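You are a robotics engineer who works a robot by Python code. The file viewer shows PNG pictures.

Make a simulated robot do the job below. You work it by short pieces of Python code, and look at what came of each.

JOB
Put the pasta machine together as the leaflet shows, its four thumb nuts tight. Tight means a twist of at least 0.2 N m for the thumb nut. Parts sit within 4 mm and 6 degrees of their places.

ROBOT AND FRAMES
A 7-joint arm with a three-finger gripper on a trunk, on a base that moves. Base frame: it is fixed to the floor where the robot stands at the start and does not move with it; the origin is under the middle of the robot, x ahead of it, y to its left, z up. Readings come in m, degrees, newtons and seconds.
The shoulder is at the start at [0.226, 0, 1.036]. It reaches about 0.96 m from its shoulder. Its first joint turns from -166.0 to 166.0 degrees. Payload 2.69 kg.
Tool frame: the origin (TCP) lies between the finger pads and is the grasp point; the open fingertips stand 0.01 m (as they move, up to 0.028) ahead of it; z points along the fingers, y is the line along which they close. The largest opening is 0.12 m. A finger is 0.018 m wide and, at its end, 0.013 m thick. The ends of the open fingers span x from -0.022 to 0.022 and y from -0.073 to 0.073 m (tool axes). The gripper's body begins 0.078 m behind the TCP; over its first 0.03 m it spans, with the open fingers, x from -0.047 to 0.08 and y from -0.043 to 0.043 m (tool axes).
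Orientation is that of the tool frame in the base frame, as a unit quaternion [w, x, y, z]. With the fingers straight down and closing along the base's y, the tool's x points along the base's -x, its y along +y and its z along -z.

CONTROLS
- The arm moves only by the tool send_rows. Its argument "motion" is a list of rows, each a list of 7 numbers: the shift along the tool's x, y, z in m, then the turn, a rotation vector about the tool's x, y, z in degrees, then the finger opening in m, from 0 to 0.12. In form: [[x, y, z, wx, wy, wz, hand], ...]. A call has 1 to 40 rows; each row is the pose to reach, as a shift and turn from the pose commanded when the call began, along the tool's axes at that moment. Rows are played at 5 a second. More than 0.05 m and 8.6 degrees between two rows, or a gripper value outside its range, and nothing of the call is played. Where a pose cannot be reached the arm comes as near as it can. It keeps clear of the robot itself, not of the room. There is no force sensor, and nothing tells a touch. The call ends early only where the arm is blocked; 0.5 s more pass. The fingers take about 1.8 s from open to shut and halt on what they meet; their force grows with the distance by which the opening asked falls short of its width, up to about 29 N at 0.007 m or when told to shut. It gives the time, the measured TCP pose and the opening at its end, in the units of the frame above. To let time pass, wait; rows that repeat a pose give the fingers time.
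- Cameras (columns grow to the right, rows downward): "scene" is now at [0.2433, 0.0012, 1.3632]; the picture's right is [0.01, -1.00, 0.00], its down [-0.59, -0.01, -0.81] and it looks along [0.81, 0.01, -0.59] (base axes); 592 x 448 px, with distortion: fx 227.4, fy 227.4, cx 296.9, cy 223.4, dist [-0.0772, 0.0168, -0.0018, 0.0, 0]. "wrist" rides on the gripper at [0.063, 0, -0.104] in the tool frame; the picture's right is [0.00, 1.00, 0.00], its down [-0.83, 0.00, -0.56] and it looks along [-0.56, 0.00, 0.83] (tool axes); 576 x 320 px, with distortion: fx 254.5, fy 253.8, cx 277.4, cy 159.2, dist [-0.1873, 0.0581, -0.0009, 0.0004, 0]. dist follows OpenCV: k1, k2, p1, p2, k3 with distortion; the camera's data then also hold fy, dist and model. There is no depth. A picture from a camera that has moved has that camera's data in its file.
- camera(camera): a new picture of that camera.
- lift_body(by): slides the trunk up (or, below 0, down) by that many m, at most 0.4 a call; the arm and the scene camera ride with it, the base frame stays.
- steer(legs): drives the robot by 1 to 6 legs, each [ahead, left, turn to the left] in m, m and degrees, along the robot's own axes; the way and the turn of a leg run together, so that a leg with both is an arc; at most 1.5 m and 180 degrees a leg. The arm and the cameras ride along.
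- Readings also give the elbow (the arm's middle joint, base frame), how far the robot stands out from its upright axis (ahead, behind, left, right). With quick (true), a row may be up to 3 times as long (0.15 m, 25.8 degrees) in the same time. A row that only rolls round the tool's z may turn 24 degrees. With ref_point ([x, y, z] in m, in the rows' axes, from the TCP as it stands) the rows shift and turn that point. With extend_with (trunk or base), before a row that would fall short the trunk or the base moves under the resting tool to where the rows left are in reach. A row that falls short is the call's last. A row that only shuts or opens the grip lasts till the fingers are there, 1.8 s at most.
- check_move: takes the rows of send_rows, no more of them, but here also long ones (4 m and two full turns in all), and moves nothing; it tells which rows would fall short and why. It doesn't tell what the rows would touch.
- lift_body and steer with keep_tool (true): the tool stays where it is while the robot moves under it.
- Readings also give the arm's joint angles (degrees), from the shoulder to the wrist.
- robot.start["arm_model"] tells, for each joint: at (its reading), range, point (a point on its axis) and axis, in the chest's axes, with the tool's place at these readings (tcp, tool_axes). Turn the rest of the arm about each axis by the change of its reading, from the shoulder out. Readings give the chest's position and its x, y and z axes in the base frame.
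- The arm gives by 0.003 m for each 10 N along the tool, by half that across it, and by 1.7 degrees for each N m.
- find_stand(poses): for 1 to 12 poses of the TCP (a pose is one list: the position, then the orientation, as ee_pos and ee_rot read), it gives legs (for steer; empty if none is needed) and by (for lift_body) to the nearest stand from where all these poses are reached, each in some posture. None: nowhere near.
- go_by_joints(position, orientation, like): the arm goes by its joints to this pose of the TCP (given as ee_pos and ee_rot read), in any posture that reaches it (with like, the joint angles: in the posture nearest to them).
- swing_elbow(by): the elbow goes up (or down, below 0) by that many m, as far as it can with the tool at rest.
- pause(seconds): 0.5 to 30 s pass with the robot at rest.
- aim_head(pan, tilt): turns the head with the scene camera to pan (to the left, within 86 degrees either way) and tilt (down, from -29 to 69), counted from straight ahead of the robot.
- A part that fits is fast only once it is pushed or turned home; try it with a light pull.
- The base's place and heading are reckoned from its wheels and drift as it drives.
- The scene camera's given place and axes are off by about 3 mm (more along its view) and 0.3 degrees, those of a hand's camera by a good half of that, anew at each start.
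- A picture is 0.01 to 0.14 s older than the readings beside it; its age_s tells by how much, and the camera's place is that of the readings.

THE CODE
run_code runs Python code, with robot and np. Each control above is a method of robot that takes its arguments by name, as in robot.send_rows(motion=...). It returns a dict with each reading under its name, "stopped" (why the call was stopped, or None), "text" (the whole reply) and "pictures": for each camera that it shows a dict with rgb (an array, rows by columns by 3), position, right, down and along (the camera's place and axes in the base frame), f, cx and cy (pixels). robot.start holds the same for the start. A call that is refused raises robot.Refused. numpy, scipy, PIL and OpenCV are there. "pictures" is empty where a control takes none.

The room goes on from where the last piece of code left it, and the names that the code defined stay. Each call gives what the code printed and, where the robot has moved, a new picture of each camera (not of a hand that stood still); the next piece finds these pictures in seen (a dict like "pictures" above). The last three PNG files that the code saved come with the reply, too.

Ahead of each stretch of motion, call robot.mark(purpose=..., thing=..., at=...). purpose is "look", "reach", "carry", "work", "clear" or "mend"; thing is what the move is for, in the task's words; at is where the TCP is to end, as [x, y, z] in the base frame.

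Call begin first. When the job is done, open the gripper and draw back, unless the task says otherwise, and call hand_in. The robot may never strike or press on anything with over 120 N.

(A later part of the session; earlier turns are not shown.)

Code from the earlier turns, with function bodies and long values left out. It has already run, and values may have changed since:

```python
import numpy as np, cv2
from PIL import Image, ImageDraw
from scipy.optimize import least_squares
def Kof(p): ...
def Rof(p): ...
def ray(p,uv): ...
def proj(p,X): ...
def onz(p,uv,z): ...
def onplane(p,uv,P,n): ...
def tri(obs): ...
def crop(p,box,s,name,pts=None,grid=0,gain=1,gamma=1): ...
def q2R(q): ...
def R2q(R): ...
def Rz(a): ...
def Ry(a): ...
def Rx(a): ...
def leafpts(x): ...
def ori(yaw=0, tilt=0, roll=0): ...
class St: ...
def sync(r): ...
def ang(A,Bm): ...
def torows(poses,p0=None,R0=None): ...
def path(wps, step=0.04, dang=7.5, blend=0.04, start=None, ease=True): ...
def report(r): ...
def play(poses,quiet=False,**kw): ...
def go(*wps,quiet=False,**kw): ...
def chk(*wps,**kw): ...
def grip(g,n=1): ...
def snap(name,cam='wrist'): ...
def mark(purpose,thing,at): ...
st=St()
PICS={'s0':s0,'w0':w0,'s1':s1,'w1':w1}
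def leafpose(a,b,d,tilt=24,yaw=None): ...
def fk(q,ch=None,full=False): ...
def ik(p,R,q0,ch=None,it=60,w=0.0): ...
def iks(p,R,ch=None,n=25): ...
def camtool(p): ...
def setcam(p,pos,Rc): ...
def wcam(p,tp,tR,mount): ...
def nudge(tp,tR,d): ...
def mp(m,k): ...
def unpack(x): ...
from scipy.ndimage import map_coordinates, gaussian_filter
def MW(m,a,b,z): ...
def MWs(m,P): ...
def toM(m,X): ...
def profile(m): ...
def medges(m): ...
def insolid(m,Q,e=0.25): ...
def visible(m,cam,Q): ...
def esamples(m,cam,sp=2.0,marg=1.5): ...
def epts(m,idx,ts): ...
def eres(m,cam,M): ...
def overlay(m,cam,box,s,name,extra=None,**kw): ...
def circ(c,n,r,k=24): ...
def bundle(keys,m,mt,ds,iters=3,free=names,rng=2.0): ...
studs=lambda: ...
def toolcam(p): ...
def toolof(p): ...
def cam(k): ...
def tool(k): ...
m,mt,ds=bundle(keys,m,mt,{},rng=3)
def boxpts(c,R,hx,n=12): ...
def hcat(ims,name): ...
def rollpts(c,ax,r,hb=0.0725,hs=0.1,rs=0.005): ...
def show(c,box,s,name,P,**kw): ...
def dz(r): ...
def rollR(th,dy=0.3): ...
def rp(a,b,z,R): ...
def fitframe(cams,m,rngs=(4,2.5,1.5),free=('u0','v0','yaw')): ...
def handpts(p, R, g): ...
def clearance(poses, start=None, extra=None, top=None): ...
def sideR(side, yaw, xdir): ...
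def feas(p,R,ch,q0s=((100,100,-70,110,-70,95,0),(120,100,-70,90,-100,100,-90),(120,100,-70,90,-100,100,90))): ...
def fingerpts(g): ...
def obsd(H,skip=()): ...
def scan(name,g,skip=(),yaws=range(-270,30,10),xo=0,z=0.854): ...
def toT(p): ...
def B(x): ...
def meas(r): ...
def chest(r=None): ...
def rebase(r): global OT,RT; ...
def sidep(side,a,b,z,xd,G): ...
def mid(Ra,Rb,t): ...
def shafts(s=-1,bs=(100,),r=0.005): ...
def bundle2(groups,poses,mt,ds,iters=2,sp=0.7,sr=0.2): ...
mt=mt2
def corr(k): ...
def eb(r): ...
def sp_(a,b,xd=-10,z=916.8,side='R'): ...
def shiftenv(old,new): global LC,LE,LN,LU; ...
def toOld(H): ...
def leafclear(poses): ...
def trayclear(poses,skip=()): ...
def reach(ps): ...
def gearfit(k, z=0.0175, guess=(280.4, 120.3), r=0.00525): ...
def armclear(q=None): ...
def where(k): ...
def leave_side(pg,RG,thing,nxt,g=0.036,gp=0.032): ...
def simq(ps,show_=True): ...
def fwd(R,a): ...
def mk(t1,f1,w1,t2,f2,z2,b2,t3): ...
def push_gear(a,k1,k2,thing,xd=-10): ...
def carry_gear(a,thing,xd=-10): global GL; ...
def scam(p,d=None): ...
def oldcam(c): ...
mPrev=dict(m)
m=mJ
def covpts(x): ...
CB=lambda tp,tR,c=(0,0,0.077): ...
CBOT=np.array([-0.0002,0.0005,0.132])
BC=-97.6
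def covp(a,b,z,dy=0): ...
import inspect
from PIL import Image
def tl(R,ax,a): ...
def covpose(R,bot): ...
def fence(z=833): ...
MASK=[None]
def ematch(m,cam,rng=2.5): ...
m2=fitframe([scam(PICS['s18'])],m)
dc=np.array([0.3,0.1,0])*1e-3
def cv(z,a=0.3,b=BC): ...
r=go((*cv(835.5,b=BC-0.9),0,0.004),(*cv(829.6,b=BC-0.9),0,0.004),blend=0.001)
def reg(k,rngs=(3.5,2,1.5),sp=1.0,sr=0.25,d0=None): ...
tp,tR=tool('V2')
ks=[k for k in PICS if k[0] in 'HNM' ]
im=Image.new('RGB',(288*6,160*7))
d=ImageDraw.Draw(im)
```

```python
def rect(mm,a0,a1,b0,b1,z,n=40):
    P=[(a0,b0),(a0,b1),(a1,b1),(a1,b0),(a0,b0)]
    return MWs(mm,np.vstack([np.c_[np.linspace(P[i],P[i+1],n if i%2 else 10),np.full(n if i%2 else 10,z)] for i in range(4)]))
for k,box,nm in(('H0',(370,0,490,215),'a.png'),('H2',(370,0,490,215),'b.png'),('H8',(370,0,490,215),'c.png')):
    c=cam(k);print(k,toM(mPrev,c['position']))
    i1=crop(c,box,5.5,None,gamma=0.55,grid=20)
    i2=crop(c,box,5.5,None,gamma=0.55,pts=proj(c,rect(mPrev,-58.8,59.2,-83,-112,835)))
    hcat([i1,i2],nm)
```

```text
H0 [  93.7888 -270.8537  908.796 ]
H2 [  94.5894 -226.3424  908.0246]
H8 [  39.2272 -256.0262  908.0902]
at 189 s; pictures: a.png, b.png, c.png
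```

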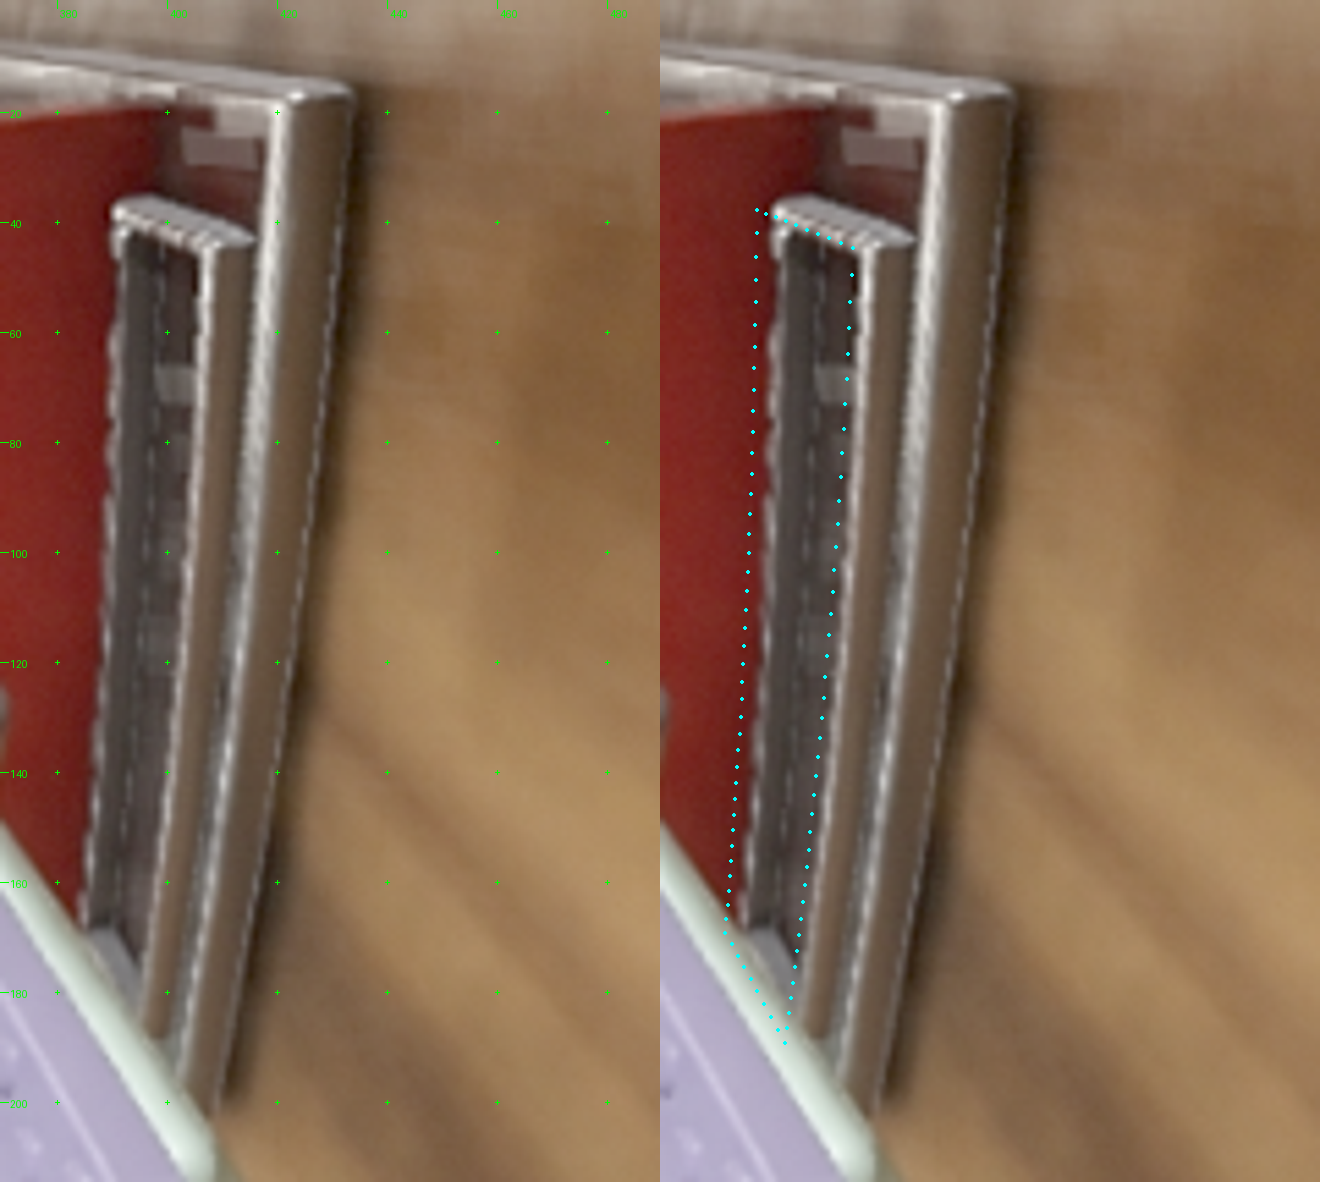

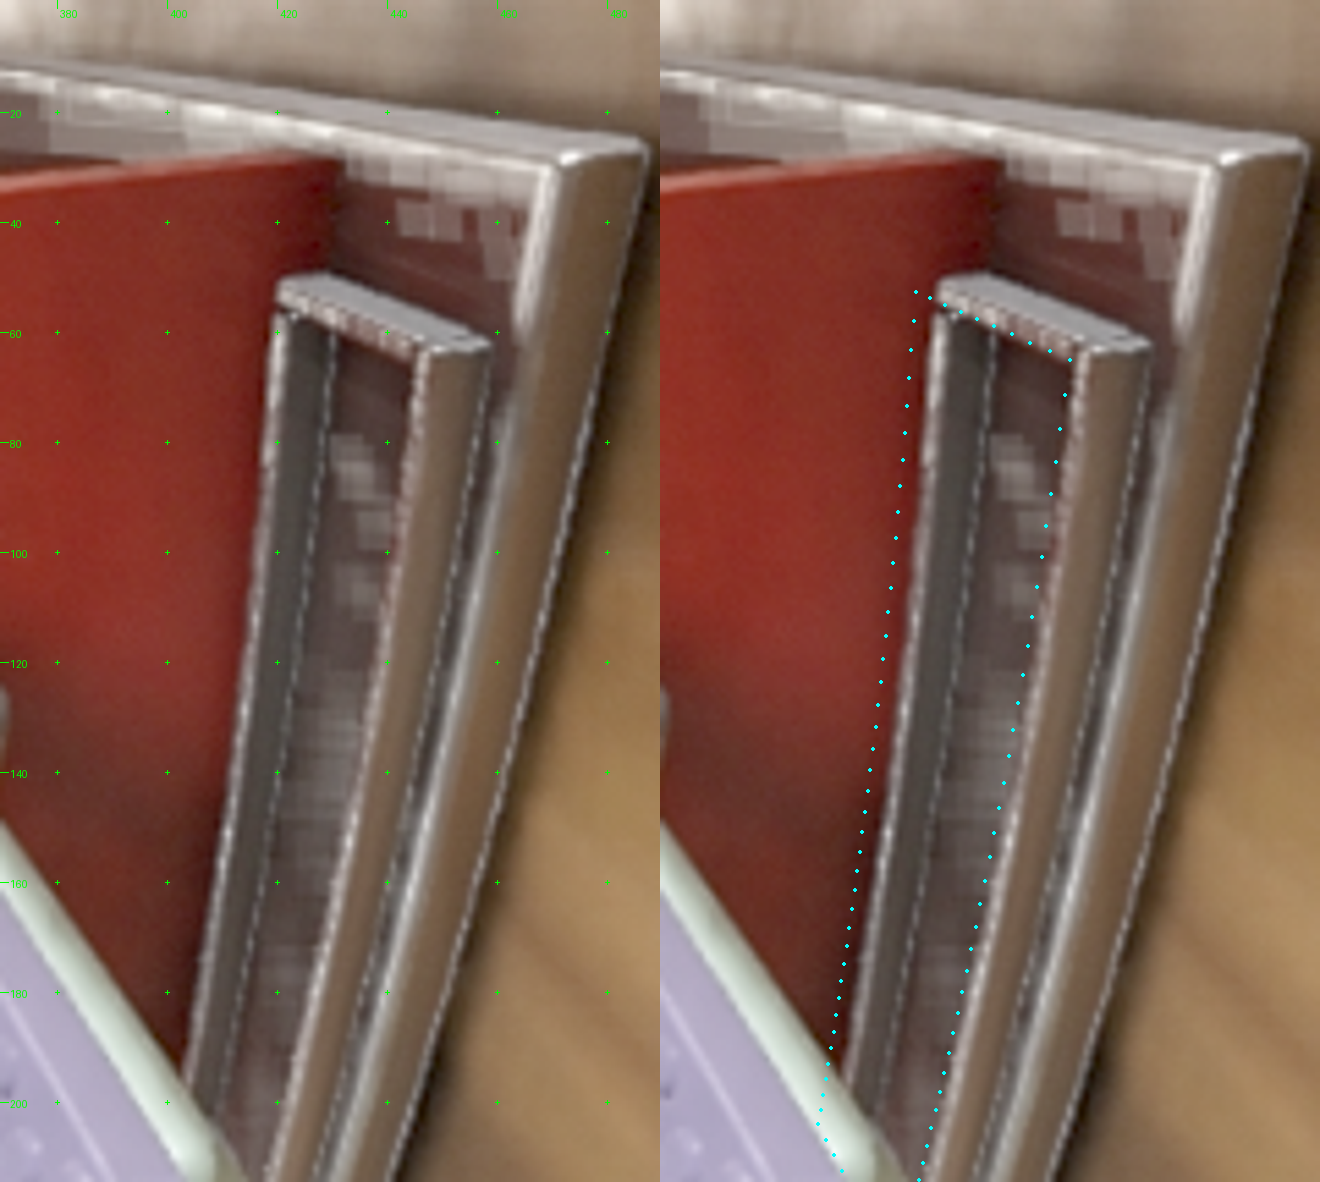

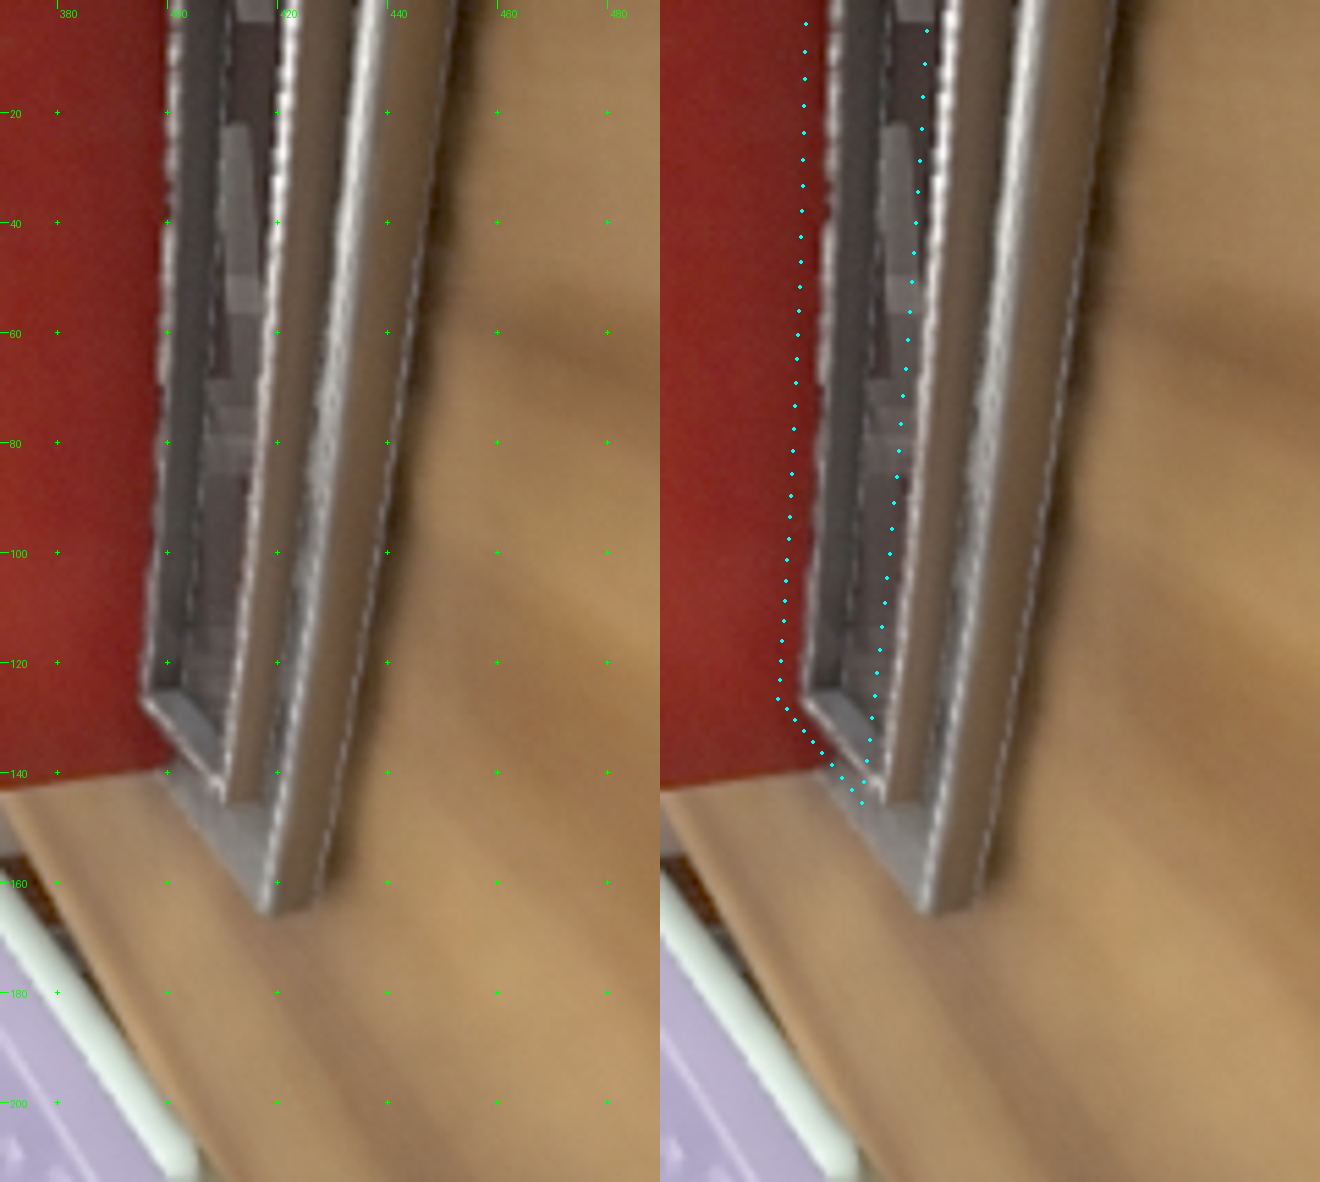

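```python
def edge1(img,p0,p1,ch=None,n=81,w=1.0):
    p0=np.array(p0,float);p1=np.array(p1,float);t=np.linspace(0,1,n);P=p0+(p1-p0)*t[:,None];d=(p1-p0)/np.linalg.norm(p1-p0);nr=np.array([-d[1],d[0]])
    I=img.astype(float);pr=0
    for o in(-w,0,w): Q=P+o*nr;pr=pr+np.stack([map_coordinates(I[...,c],[Q[:,1],Q[:,0]],order=3,mode='nearest') for c in range(3)],-1)/3
    g=np.linalg.norm(pr[4:]-pr[:-4],axis=1) if ch is None else ch(pr[4:])-ch(pr[:-4])
    return P[2:-2][g.argmax()]
redn=lambda c:c[:,0]-c[:,1]
for k in('V1','V2'):
    c=cam(k);tp,tR=tool(k);ztop=(tp+tR@[0,0,0.022])[2];print(k,'ztop',ztop)
    I=c['rgb']
    for row in(25,45,70,180,195):
        L=edge1(I,(255+row*0.02,row),(264+row*0.02,row),ch=redn);Rr=edge1(I,(309-row*0.055,row),(299-row*0.055,row),ch=redn)
        print(row,L.round(1),Rr.round(1),toM(m,onz(c,L,ztop)).round(2)[:2],toM(m,onz(c,Rr,ztop)).round(2)[:2])
    F=edge1(I,(280,204),(280,194),ch=redn);print('front',F,toM(m,onz(c,F,ztop)).round(2))
    F=edge1(I,(280,6),(280,12),ch=redn);print('rear bottom',F,toM(m,onz(c,F,ztop-0.112)).round(2))
    for row in(16,17,18,19): print(row,toM(m,onz(c,(280,row),ztop)).round(2)[0],end=';')
    print()
    print(I[0:22,280]) if k=='V1' else None
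    for row in range(2,11): print(row,toM(m,onz(c,(280,row),0.833)).round(2)[0],end='; ')
    print()
    for col in range(262,300,3): print(col,toM(m,onz(c,(col,9),0.833)).round(2)[1],end='; ')
    print()
hcat([crop(PICS[k],(255,0,305,24),12,None,gamma=0.6,grid=5) for k in('V1','V2')],'a.png')
c=cam('H8');print([toM(mPrev,onz(c,uv,0.833)).round(1) for uv in[(395.7,127.5),(410.3,144.5),(410,142),(397,126.5)]])
crop(c,(385,115,425,155),24,'b.png',gamma=0.6,grid=5)
crop(cam('H2'),(410,40,470,80),18,'c.png',gamma=0.6,grid=5)
```

```text
V1 ztop 0.9479667127909799
25 [258.  25.] [303.9  25. ] [ 52.51 -86.11] [  52.77 -107.33]
45 [258.7  45. ] [303.3  45. ] [ 43.3  -86.29] [  43.56 -107.51]
70 [259.  70.] [301.9  70. ] [ 31.11 -86.18] [  31.36 -107.48]
180 [263.1 180. ] [296.1 180. ] [-38.27 -86.91] [ -38.07 -107.95]
195 [263.6 195. ] [295.5 195. ] [-51.1  -86.97] [ -50.9  -108.26]
front [280.  199.5] [-55.06 -97.96 947.97]
rear bottom [280.    9.3] [ 56.46 -97.29 835.97]
16 56.55;17 56.11;18 55.67;19 55.23;
[[ 36  23  18]
 [ 28  16  12]
 [ 21   9   6]
 [ 31  19  16]
 [ 50  38  35]
 [ 81  69  65]
 [ 51  36  32]
 [ 48  29  25]
 [ 36   8   3]
 [ 78  31  25]
 [134  66  57]
 [150  67  57]
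 [155  66  54]
 [159  66  53]
 [164  66  52]
 [167  62  50]
 [170  55  46]
 [197  76  69]
 [183  58  53]
 [158  32  26]
 [157  30  24]
 [158  30  24]]
2 62.37; 3 61.56; 4 60.74; 5 59.92; 6 59.1; 7 58.28; 8 57.45; 9 56.63; 10 55.8; 
262 -81.83; 265 -84.42; 268 -87.0; 271 -89.58; 274 -92.16; 277 -94.74; 280 -97.32; 283 -99.9; 286 -102.48; 289 -105.06; 292 -107.64; 295 -110.22; 298 -112.81; 
V2 ztop 0.9450576749206508
25 [258.1  25. ] [304.  25.] [ 51.27 -86.76] [  51.54 -108.03]
45 [258.6  45. ] [303.4  45. ] [ 42.05 -86.84] [  42.32 -108.22]
70 [259.  70.] [302.2  70. ] [ 29.85 -86.79] [  30.11 -108.25]
180 [262.4 180. ] [296.1 180. ] [-39.33 -87.16] [ -39.11 -108.6 ]
195 [263.6 195. ] [295.2 195. ] [-52.07 -87.66] [ -51.85 -108.65]
front [280.  199.5] [-56.   -98.63 945.06]
rear bottom [280.      8.475] [ 56.52 -97.82 833.06]
16 55.33;17 54.88;18 54.44;19 54.0;
2 61.77; 3 60.96; 4 60.15; 5 59.34; 6 58.53; 7 57.72; 8 56.9; 9 56.09; 10 55.27; 
262 -82.51; 265 -85.07; 268 -87.62; 271 -90.17; 274 -92.72; 277 -95.28; 280 -97.83; 283 -100.38; 286 -102.93; 289 -105.48; 292 -108.04; 295 -110.59; 298 -113.15; 
[array([-57.6, -87.5, 833. ]), array([ -57.2, -113.8,  833. ]), array([ -55.7, -112.9,  833. ]), array([-55.6, -89.7, 833. ])]
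at 189 s; pictures: a.png, b.png, c.png
```

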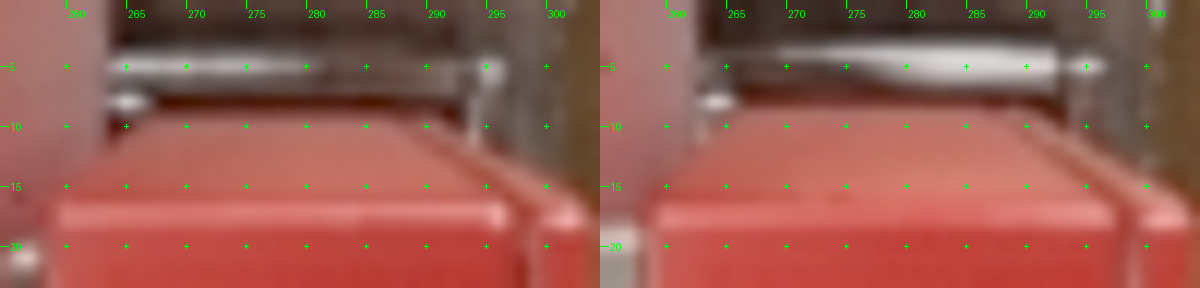

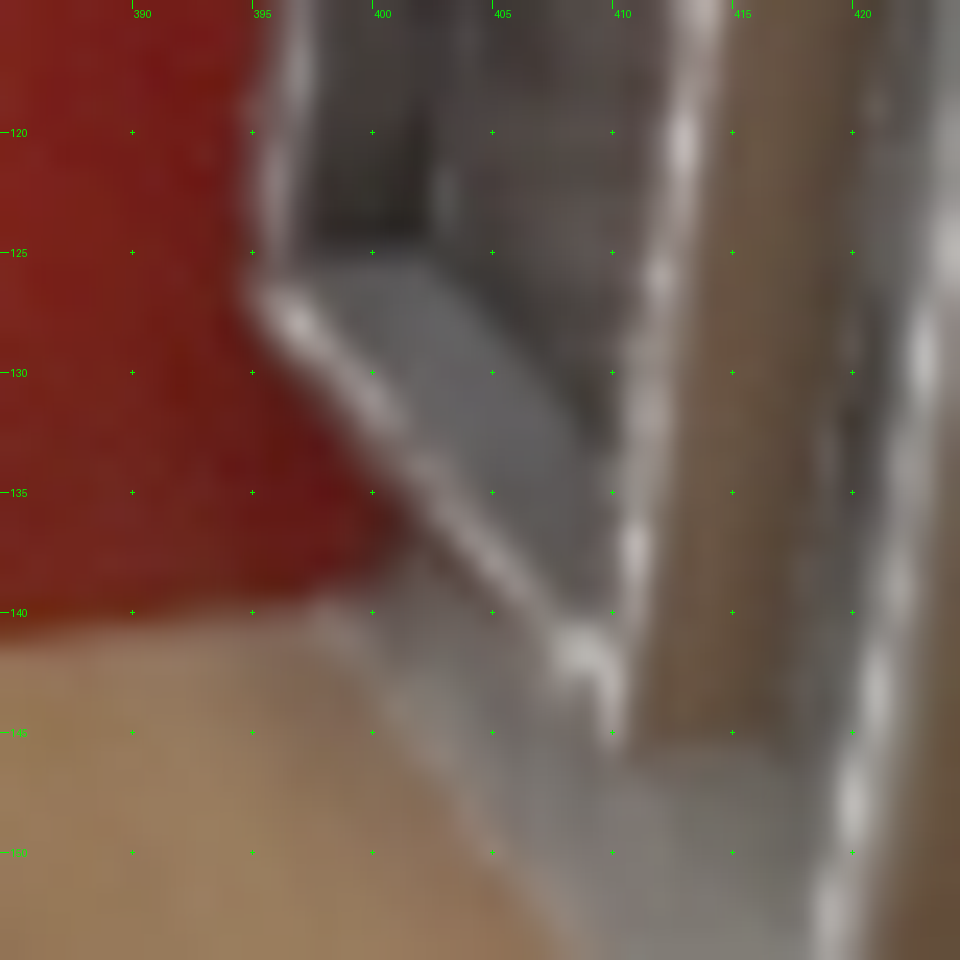

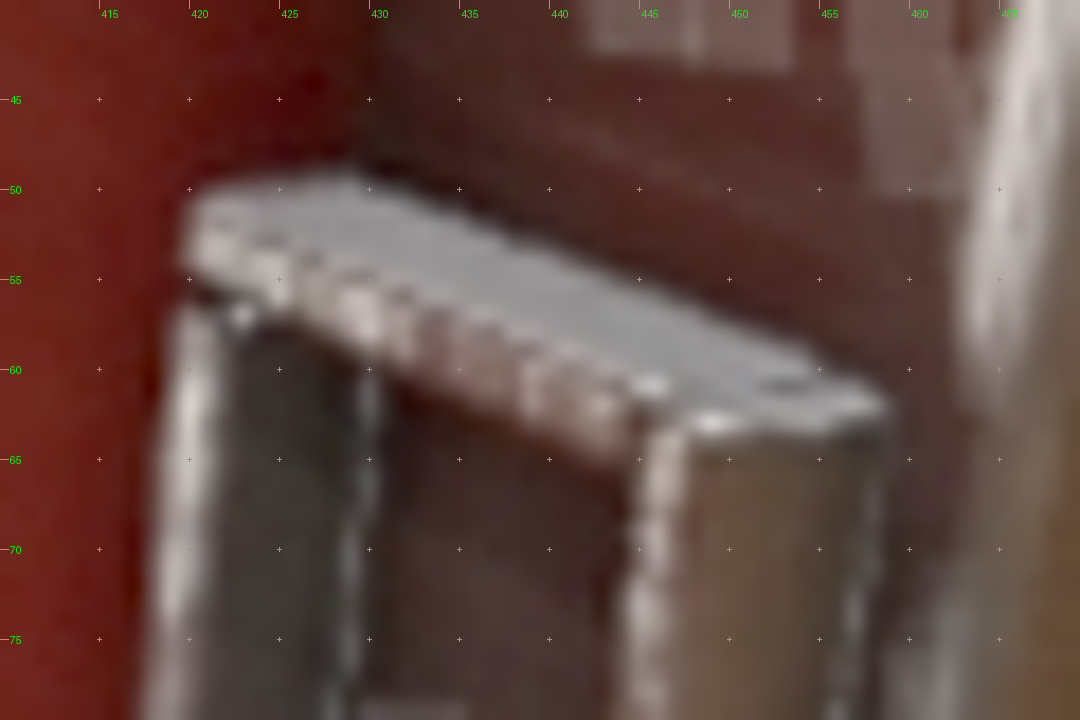

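```python
def cv(z,a=0.8,b=BC+0.1,dy=-0.45): p,R=covp(a,b,z,dy);return p+dc,R
mark('mend','gear cover',cv(829.6)[0])
r=play([(*cv(836.5,a=0.3,b=BC-0.5,dy=-0.2),0),(*cv(836.5),0),(*cv(834),0),(*cv(831.5),0),(*cv(829.8),0)])
snap('V3');e=(meas(r)[0]-st.p)*1e3-[0.6,-1.8,1.4];reg('V3',d0=np.r_[e+[-0.3,0.5,0],0,0,0.1]);tp,tR=tool('V3');print(toM(m,tp+tR@CBOT))
hcat([crop(PICS[k],(255,0,305,24),12,None,gamma=0.6,grid=5) for k in('V2','V3')],'a.png')
```

```text
t 190.5 stop None p [ 0.6882 -0.6333  0.9687] err mm [1.6 1.  6.9] rot [-0.2   0.16  0.39] g 0.0215 q [109.8, 103.8, -71.7, 113.4, -69.9, 100.8, 8.1] trunk 0.008
reg V3 [0.21 1.29 5.93 0.01 0.07 0.13] 99 mad 0.21 ee-cmd [1.6 1.  6.9]
[  1.1276 -96.0917 835.7335]
at 191 s; pictures: scene, wrist, a.png
```

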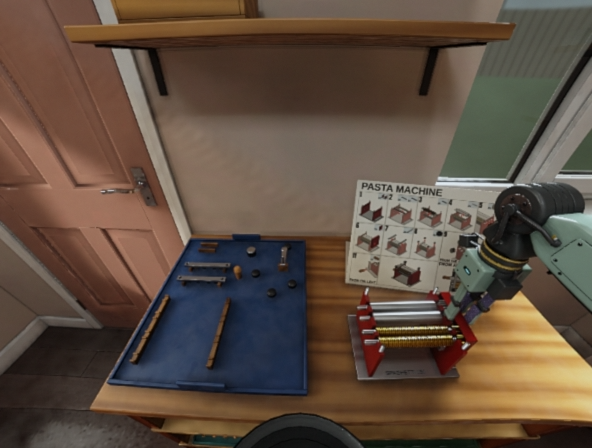

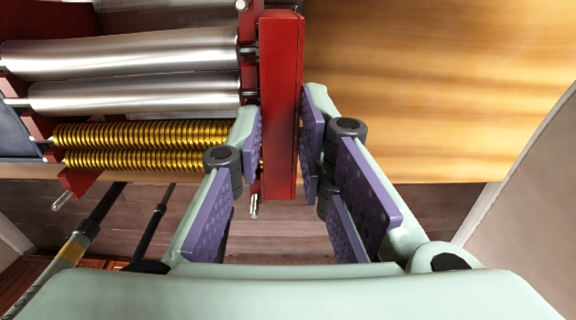

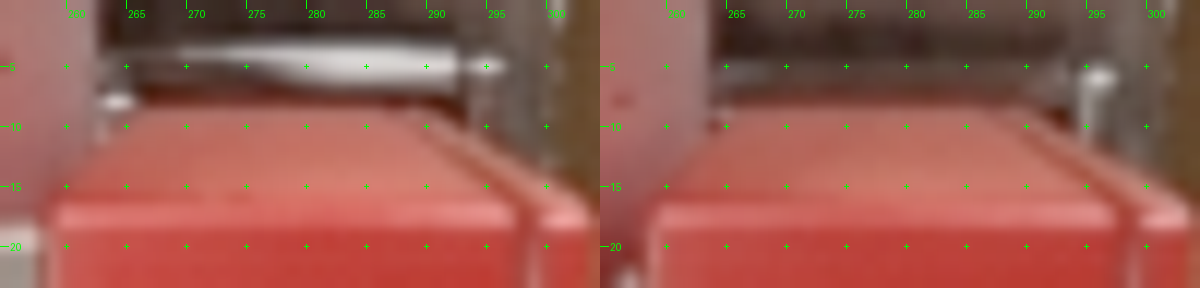

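```python
tp,tR=tool('V0');c=scam(PICS['s18'])
# offset of scene camera relative to frame model from the joint fit
dS=(MW(m2,0,-80,930)-MW(m,0,-80,930));print(dS)
def cpts(x,y,z,n=30): return tp+dS+np.linspace(np.array([x[0],y[0],z[0]]),np.array([x[1],y[1],z[1]]),n)@tR.T
ims=[]
for zb_ in(0.132,0.140):
    P=np.vstack([cpts((-.056,.056),(.008,.008),(zb_,zb_)),cpts((-.056,-.056),(-.0105,.011),(zb_,zb_),8),cpts((.056,.056),(-.0105,.011),(zb_,zb_),8),cpts((-.056,.056),(-.0105,-.0105),(.0225,.0225)),cpts((-.056,-.056),(-.0105,.011),(.0225,.0225),8),cpts((.056,.056),(-.0105,.011),(.0225,.0225),8)])
    ims.append(crop(c,(430,250,520,350),8,None,pts=proj(c,P),gamma=0.75))
hcat(ims,'a.png')
snap('s20','scene');hcat([crop(PICS[k],(440,330,480,385),14,None,gamma=0.7) for k in('s18','s19','s20')],'b.png')
for k in('K0','K1','K2'): print(k,PICS[k]['cmd'][0],(PICS[k]['tcp']-PICS[k]['cmd'][0])*1e3)
hcat([crop(PICS[k],None,1.4,None,gamma=0.7) for k in('K0','K1')],'c.png')
```

```text
[-0.0004  0.0004  0.    ]
K0 [ 0.82 -0.25  1.04] [-0.5  1.   2.9]
K1 [1.0069 0.0003 0.985 ] [-1.7402  0.1793  4.3   ]
K2 [1.0078 0.0043 0.958 ] [-2.3949 -0.1963  4.4   ]
at 191 s; pictures: a.png, b.png, c.png
```

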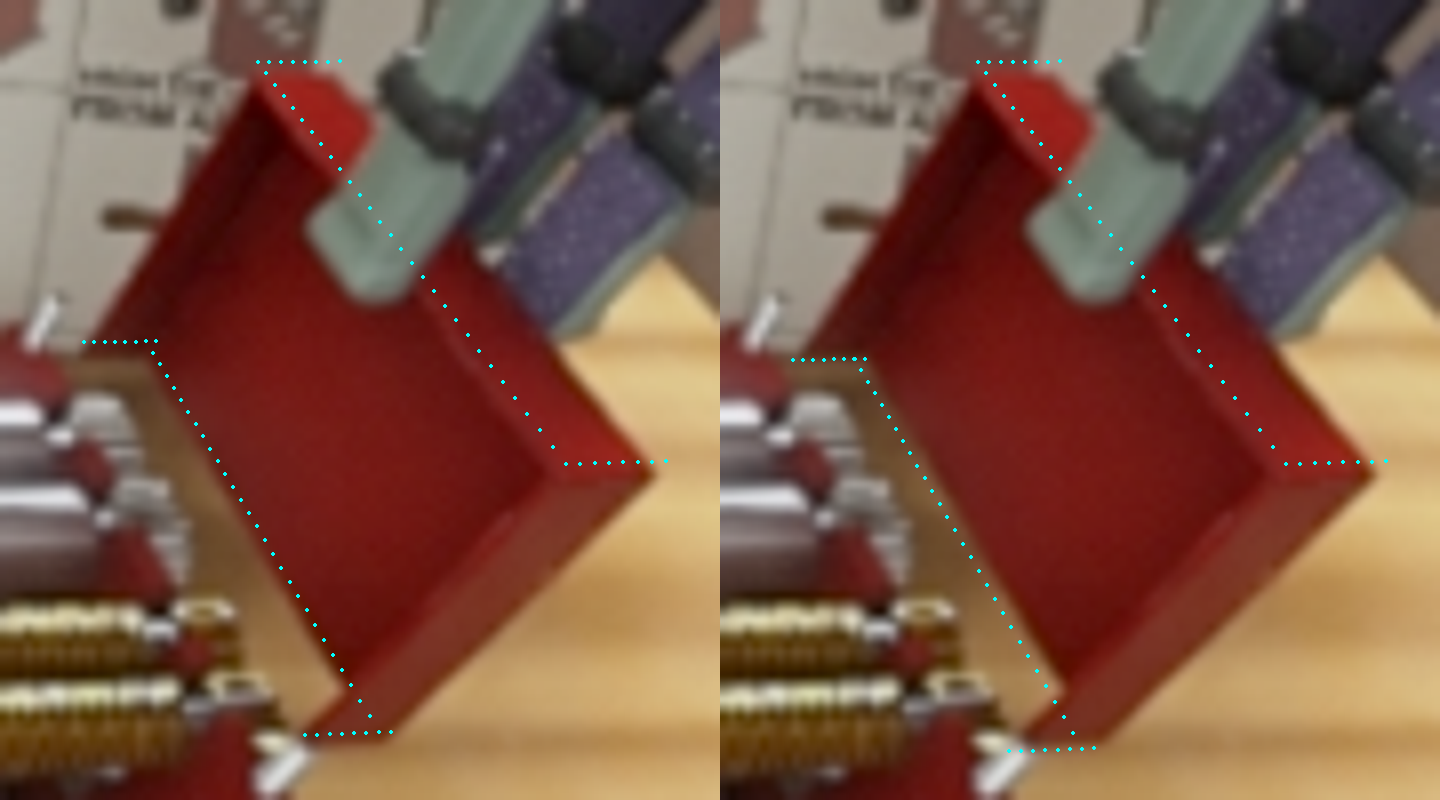

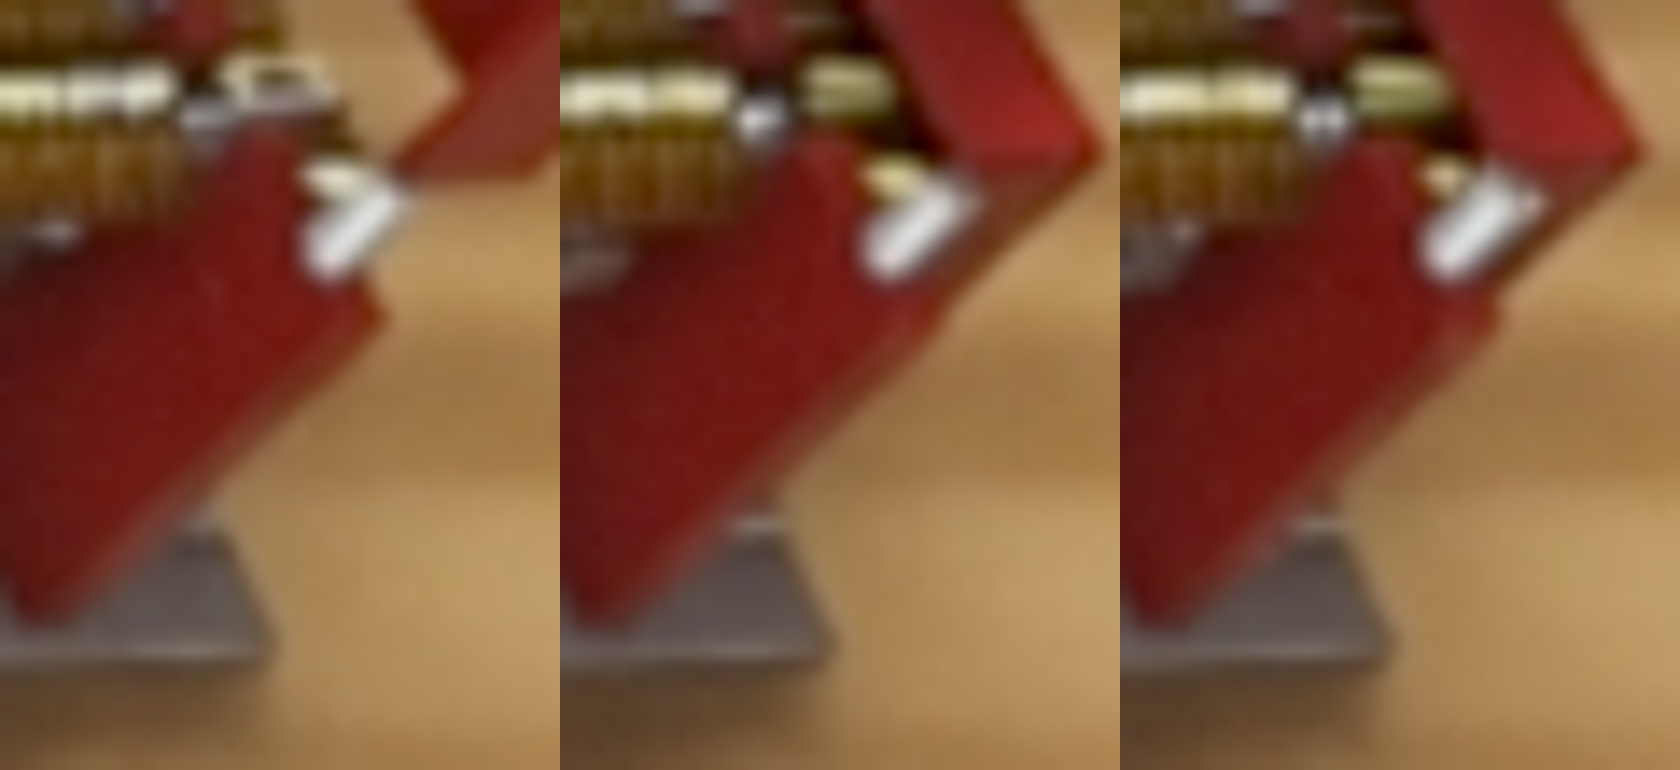

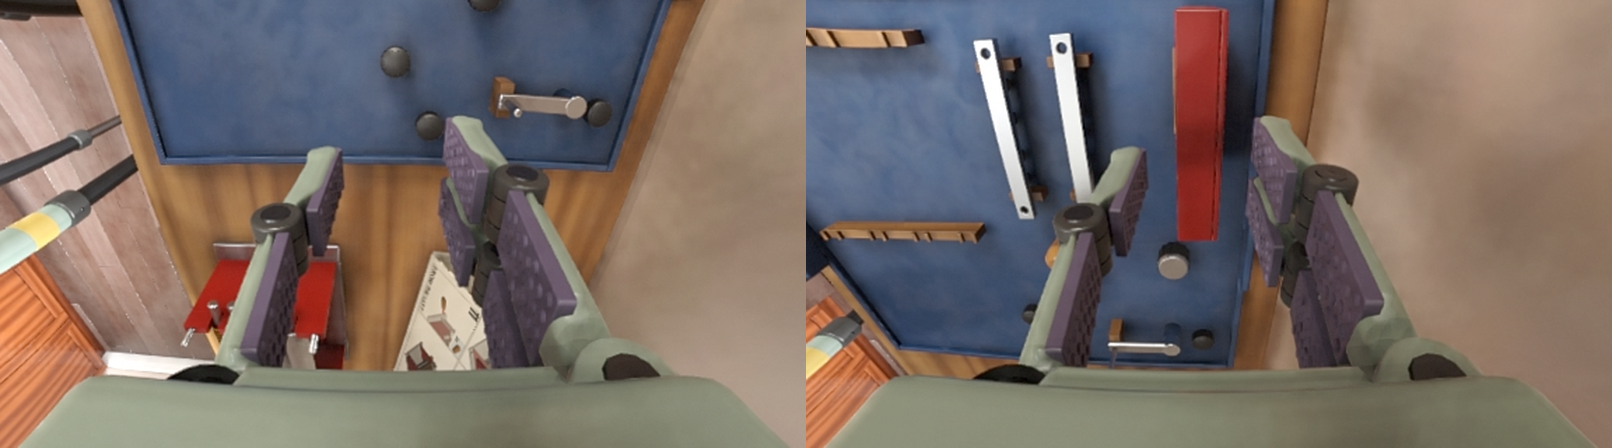

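```python
MASK[0]=lambda uv,c:((uv[:,0]>257)&(c['cam']=='wrist'))|((c['cam']=='scene')&(uv[:,0]>432)&(uv[:,1]<351))
c=scam(PICS['s20']);mS2=fitframe([c],m,free=('u0','v0','yaw','zt','h'))
mS3=fitframe([c],m)
ims=[]
for zt_ in(945.5,941.5,937.5):
    P=np.vstack([rect(mS3,-55,57,-85.6,-107,zt_,n=50)])
    overlay(mS3,c,(430,285,485,360),10,'t.png',extra=P,gamma=0.7);ims.append(Image.open('t.png').copy())
hcat(ims,'a.png')
# thumb tip in s18
tp,tR=tool('V0');c=scam(PICS['s18'])
P=np.vstack([cpts((-.009,.009),(-.0227,-.0227),(.0285,.0285),8),cpts((-.009,-.009),(-.0107,-.0227),(.0285,.0285),8),cpts((.009,.009),(-.0227,-.0227),(.0285,.0),8),cpts((-.022,-.022),(.0107,.0227),(.0285,.0285),8)])
crop(c,(455,255,520,310),14,'b.png',pts=proj(c,P),gamma=0.75)
```

```text
frame {'u0': 685.64, 'v0': -537.42, 'yaw': -0.22, 'zt': 929.97, 'h': 74.75} [(208, 0.2)]
frame {'u0': 685.17, 'v0': -536.92, 'yaw': -0.13} [(216, 0.22)]
at 191 s; pictures: t.png, a.png, b.png
```

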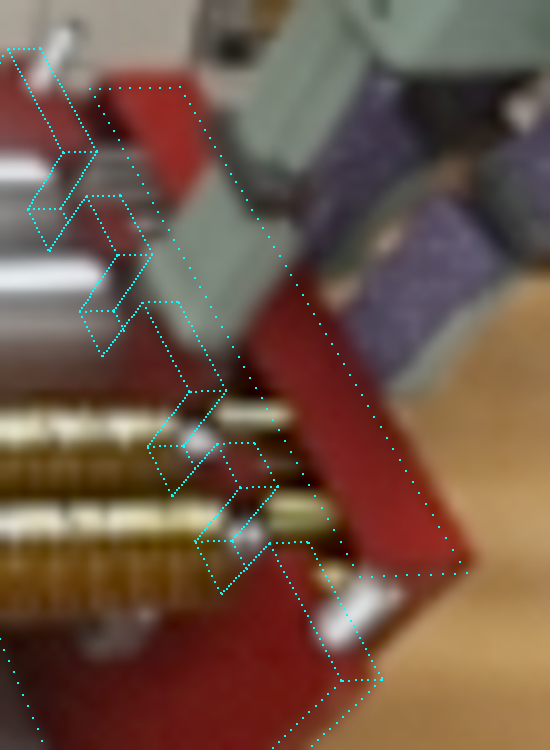

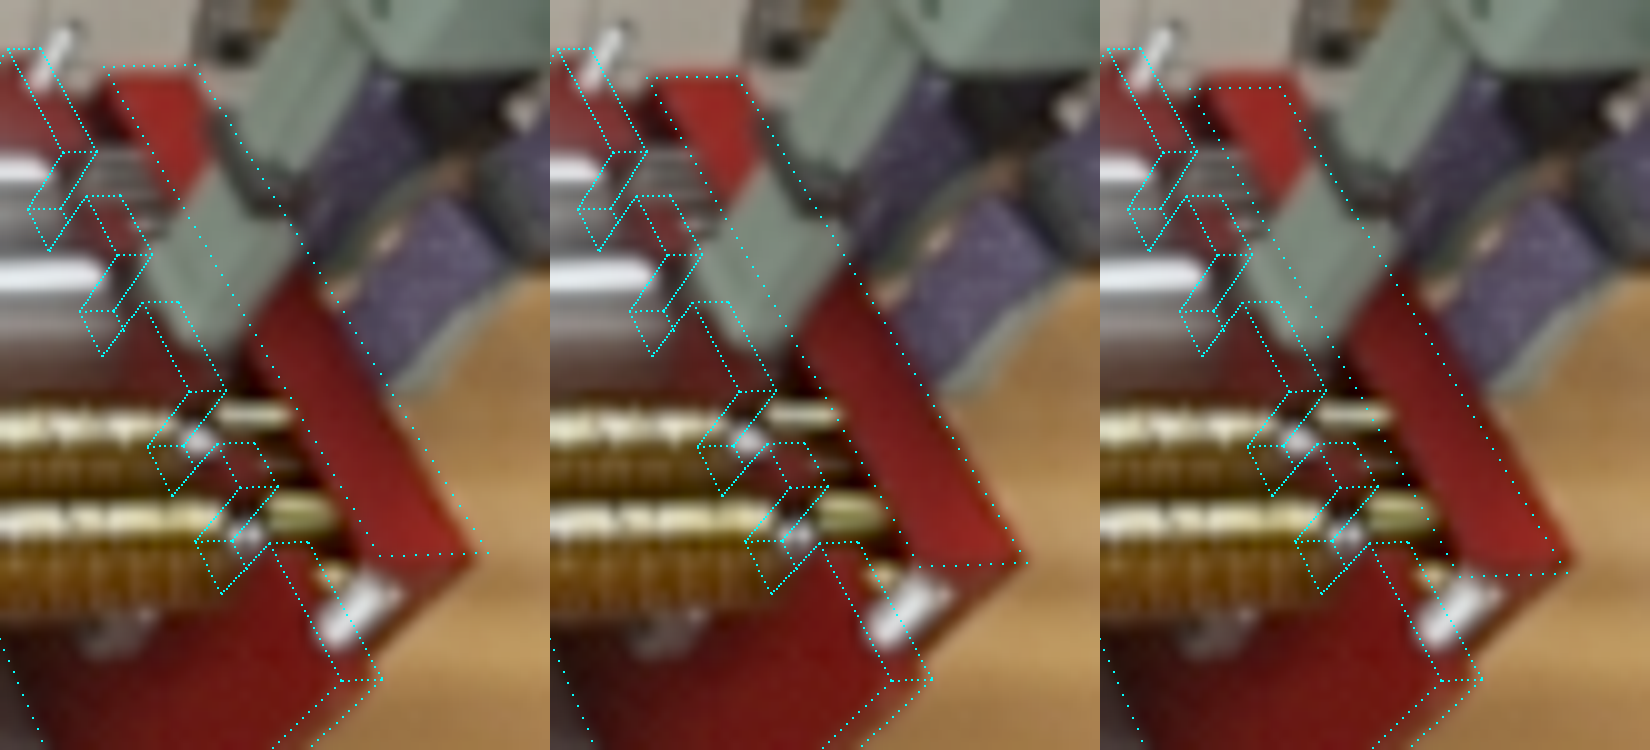

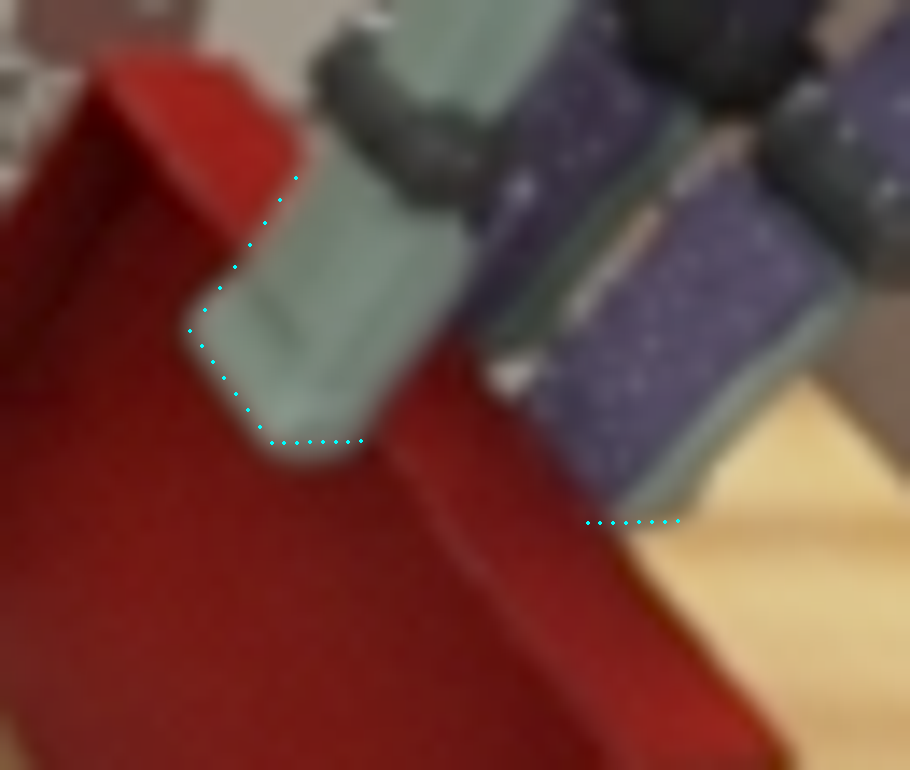

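```python
r=play([(*cv(836.6,a=0.6,b=BC-0.1),0),(*cv(836.6,a=0.3,b=BC-0.4),0)])
def look(k):
    snap(k);e=(meas(st.r)[0]-st.p)*1e3;reg(k,d0=np.r_[e*[1,0.5,1]+[-1,1,-1.4],0,0,0.1]);tp,tR=tool(k);print(toM(m,tp+tR@CBOT))
    c=cam(k);ztop=(tp+tR@[0,0,0.022])[2];I=c['rgb'];o=[]
    for row in(25,45,70,180,195):
        L=edge1(I,(255+row*0.02,row),(264+row*0.02,row),ch=redn);Rr=edge1(I,(309-row*0.055,row),(299-row*0.055,row),ch=redn)
        o.append((toM(m,onz(c,L,ztop))+toM(m,onz(c,Rr,ztop)))[:2]/2)
    o=np.array(o);f=np.polyfit(o[:,0],o[:,1],1);print('top centre b %.2f yaw %.2f'%(f[1],np.degrees(f[0])))
look('V4')
hcat([crop(PICS[k],(258,0,302,20),12,None,gamma=0.6,grid=5) for k in('V1','V2','V4')],'a.png')
```

```text
t 191.1 stop None p [ 0.6865 -0.6349  0.97  ] err mm [ 0.4 -0.2  1.4] rot [0.14 0.09 0.39] g 0.0215 q [110.0, 103.8, -71.5, 113.3, -69.7, 101.0, 7.9] trunk 0.008
reg V4 [-0.59  0.95 -0.06 -0.02  0.09  0.07] 102 mad 0.15 ee-cmd [ 0.4 -0.2  1.4]
[ -0.1973 -96.9881 836.5416]
top centre b -96.98 yaw -0.22
at 191 s; pictures: scene, wrist, a.png
```

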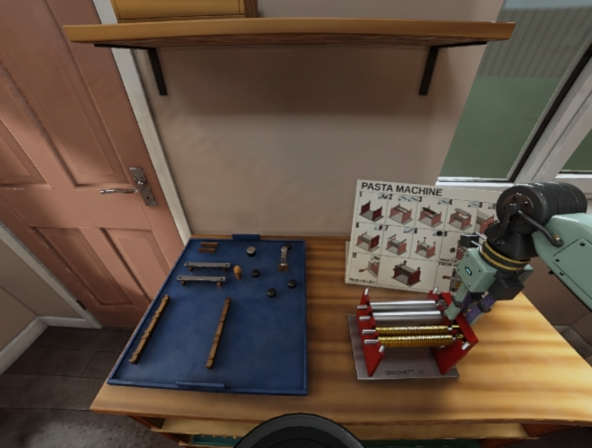

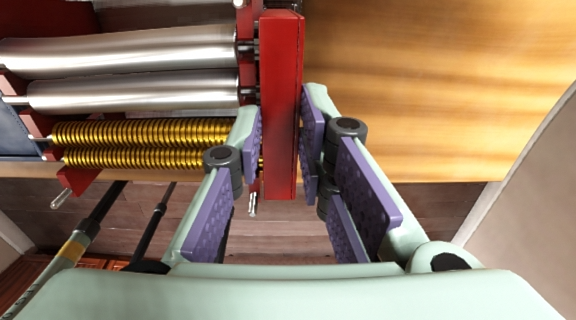

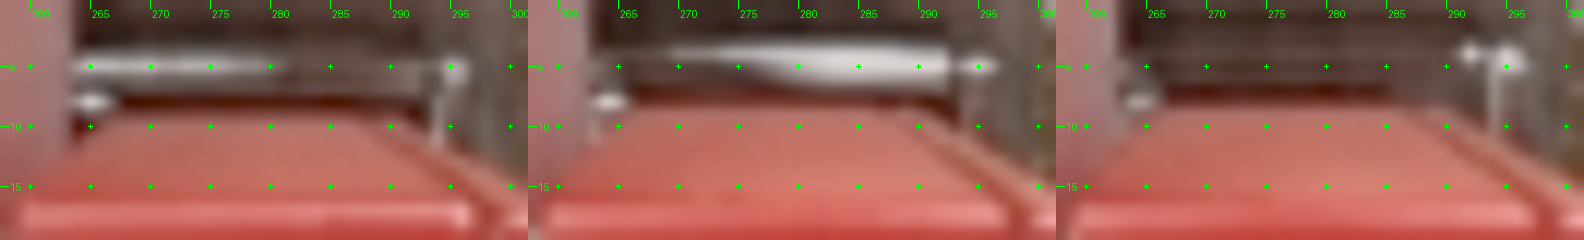

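```python
kw=dict(a=0.8,b=BC-1.1,dy=-0.3)
r=play([(*cv(836.0,**kw),0),(*cv(834.3,**kw),0),(*cv(832.8,**kw),0)])
if dz(r)<2.4: r=play([(*cv(831,**kw),0),(*cv(829.8,**kw),0)])
look('V5')
hcat([crop(PICS[k],(258,0,302,20),12,None,gamma=0.6,grid=5) for k in('V2','V4','V5')],'a.png')
```

```text
t 191.8 stop None p [ 0.6884 -0.6359  0.9693] err mm [ 1.8 -0.5  4.5] rot [0.05 0.22 0.24] g 0.0215 q [109.7, 103.8, -71.7, 113.2, -69.9, 100.9, 8.0] trunk 0.008
reg V5 [0.6  1.4  3.11 0.01 0.15 0.04] 99 mad 0.18 ee-cmd [ 1.8 -0.5  4.5]
[  1.3535 -97.1658 835.9112]
top centre b -97.20 yaw -0.13
at 192 s; pictures: scene, wrist, a.png
```

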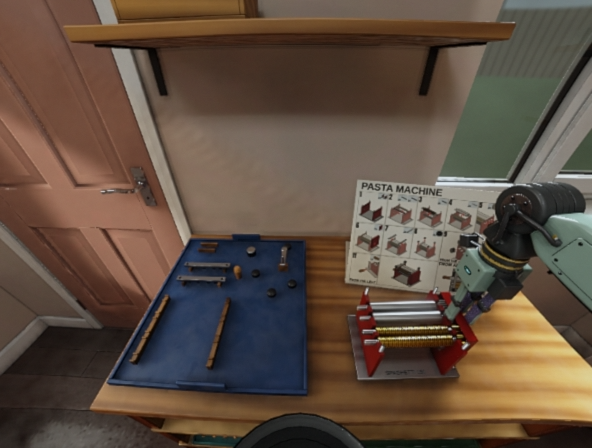

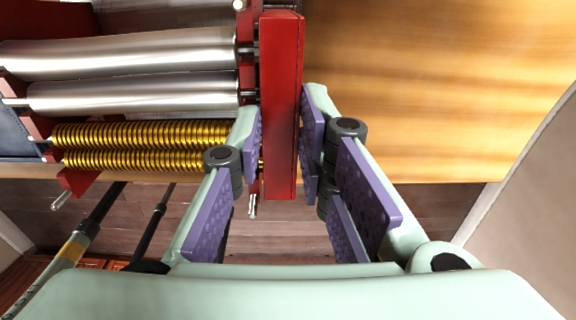

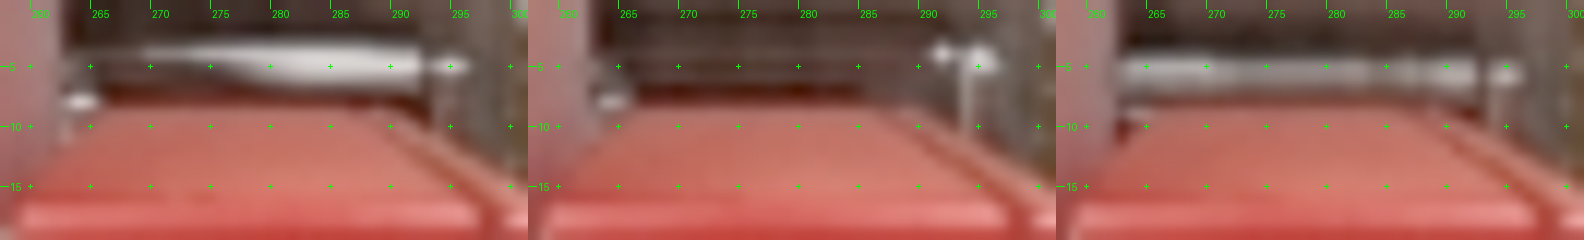

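```python
tp,tR=tool('V0');c=scam(PICS['s18'])
def cedges(x):
    L=x[4]/2e3;t=0.022;b=t+x[3]*1e-3;yi,yo=-0.0102,0.0112;w=0.003
    E=[((L,yi,t),(L,yo,t),.2,.7),((-L,yo,t),(L,yo,t),.03,.25),((-L,yo,t),(-L,yo,b),.08,.92),((-L,yi,b),(-L,yo,b),.3,.8),((-L,yo-w,b),(L,yo-w,b),.15,.9),((L,yi,b),(L,yo,b),.2,.7),((L,yi,t),(L,yi,b),.1,.9),((-L,yi,t),(-L,yi,b),.85,.95)]
    P=[];T=[];I=[]
    for i,(A,Bq,t0,t1) in enumerate(E):
        A=np.array(A);Bq=np.array(Bq);n=max(3,int(np.linalg.norm(Bq-A)*(t1-t0)/0.003))
        for t_ in np.linspace(t0,t1,n): P.append(A+(Bq-A)*t_);T.append((Bq-A)/np.linalg.norm(Bq-A));I.append(i)
    return tp+x[:3]*1e-3+np.array(P)@tR.T,np.array(T)@tR.T,np.array(I)
x=np.array([0,0,-3.5,112,112.]);lin=lambda a:(a/255.)**2.2
def cedges_fixed(x):
    L=x[4]/2e3;t=0.022;b=t+x[3]*1e-3;yi,yo=-0.0102,0.0112;w=0.003
    E=[((L,yi,t),(L,yo,t),.2,.7,4),((-L,yo,t),(L,yo,t),.03,.2,6),((-L,yo,t),(-L,yo,b),.08,.92,25),((-L,yi,b),(-L,yo,b),.4,.8,4),((-L,yo-w,b),(L,yo-w,b),.15,.9,25),((L,yi,b),(L,yo,b),.2,.7,4),((L,yi,t),(L,yi,b),.1,.9,25),((-L,yi,t),(-L,yi,b),.88,.95,3)]
    P=[];T=[];I=[]
    for i,(A,Bq,t0,t1,n) in enumerate(E):
        A=np.array(A);Bq=np.array(Bq)
        for t_ in np.linspace(t0,t1,n): P.append(A+(Bq-A)*t_);T.append((Bq-A)/np.linalg.norm(Bq-A));I.append(i)
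    return tp+x[:3]*1e-3+np.array(P)@tR.T,np.array(T)@tR.T,np.array(I)
P,T,I=cedges_fixed(x);uv=proj(c,P);tg=proj(c,P+T*1e-4)-uv;tg/=np.linalg.norm(tg,axis=1)[:,None];nr=np.c_[-tg[:,1],tg[:,0]]
obs=np.array([edge1(c['rgb'],q-n_*2.5,q+n_*2.5,w=0.5) for q,n_ in zip(uv,nr)])
def res(x,bias=0):
    e=((proj(c,cedges_fixed(x)[0])-obs)*nr).sum(1);return np.r_[e/0.2,x[0]/1.5,x[1]/1.5,(x[2]+3)/2,(x[4]-112)/0.7]
o=least_squares(res,x,loss='soft_l1');print(o.x);e=res(o.x)[:len(I)]*0.2;print([e[I==i].mean().round(2) for i in range(8)])
crop(c,(430,250,520,350),10,'a.png',pts=np.vstack([proj(c,cedges_fixed(o.x)[0])]),gamma=0.75)
for k in('L0','L1'): print(k,PICS[k]['cmd'][0])
hcat([crop(PICS[k],None,1.5,None) for k in('L0','L1')],'b.png')
```

```text
[ -1.0115   0.403   -4.1157 110.18   112.0785]
[np.float64(0.92), np.float64(0.08), np.float64(0.01), np.float64(-0.16), np.float64(-0.03), np.float64(-0.01), np.float64(-0.2), np.float64(-1.01)]
L0 [ 0.8781 -0.7351  0.9956]
L1 [ 0.9264 -0.5441  1.0071]
at 192 s; pictures: a.png, b.png
```

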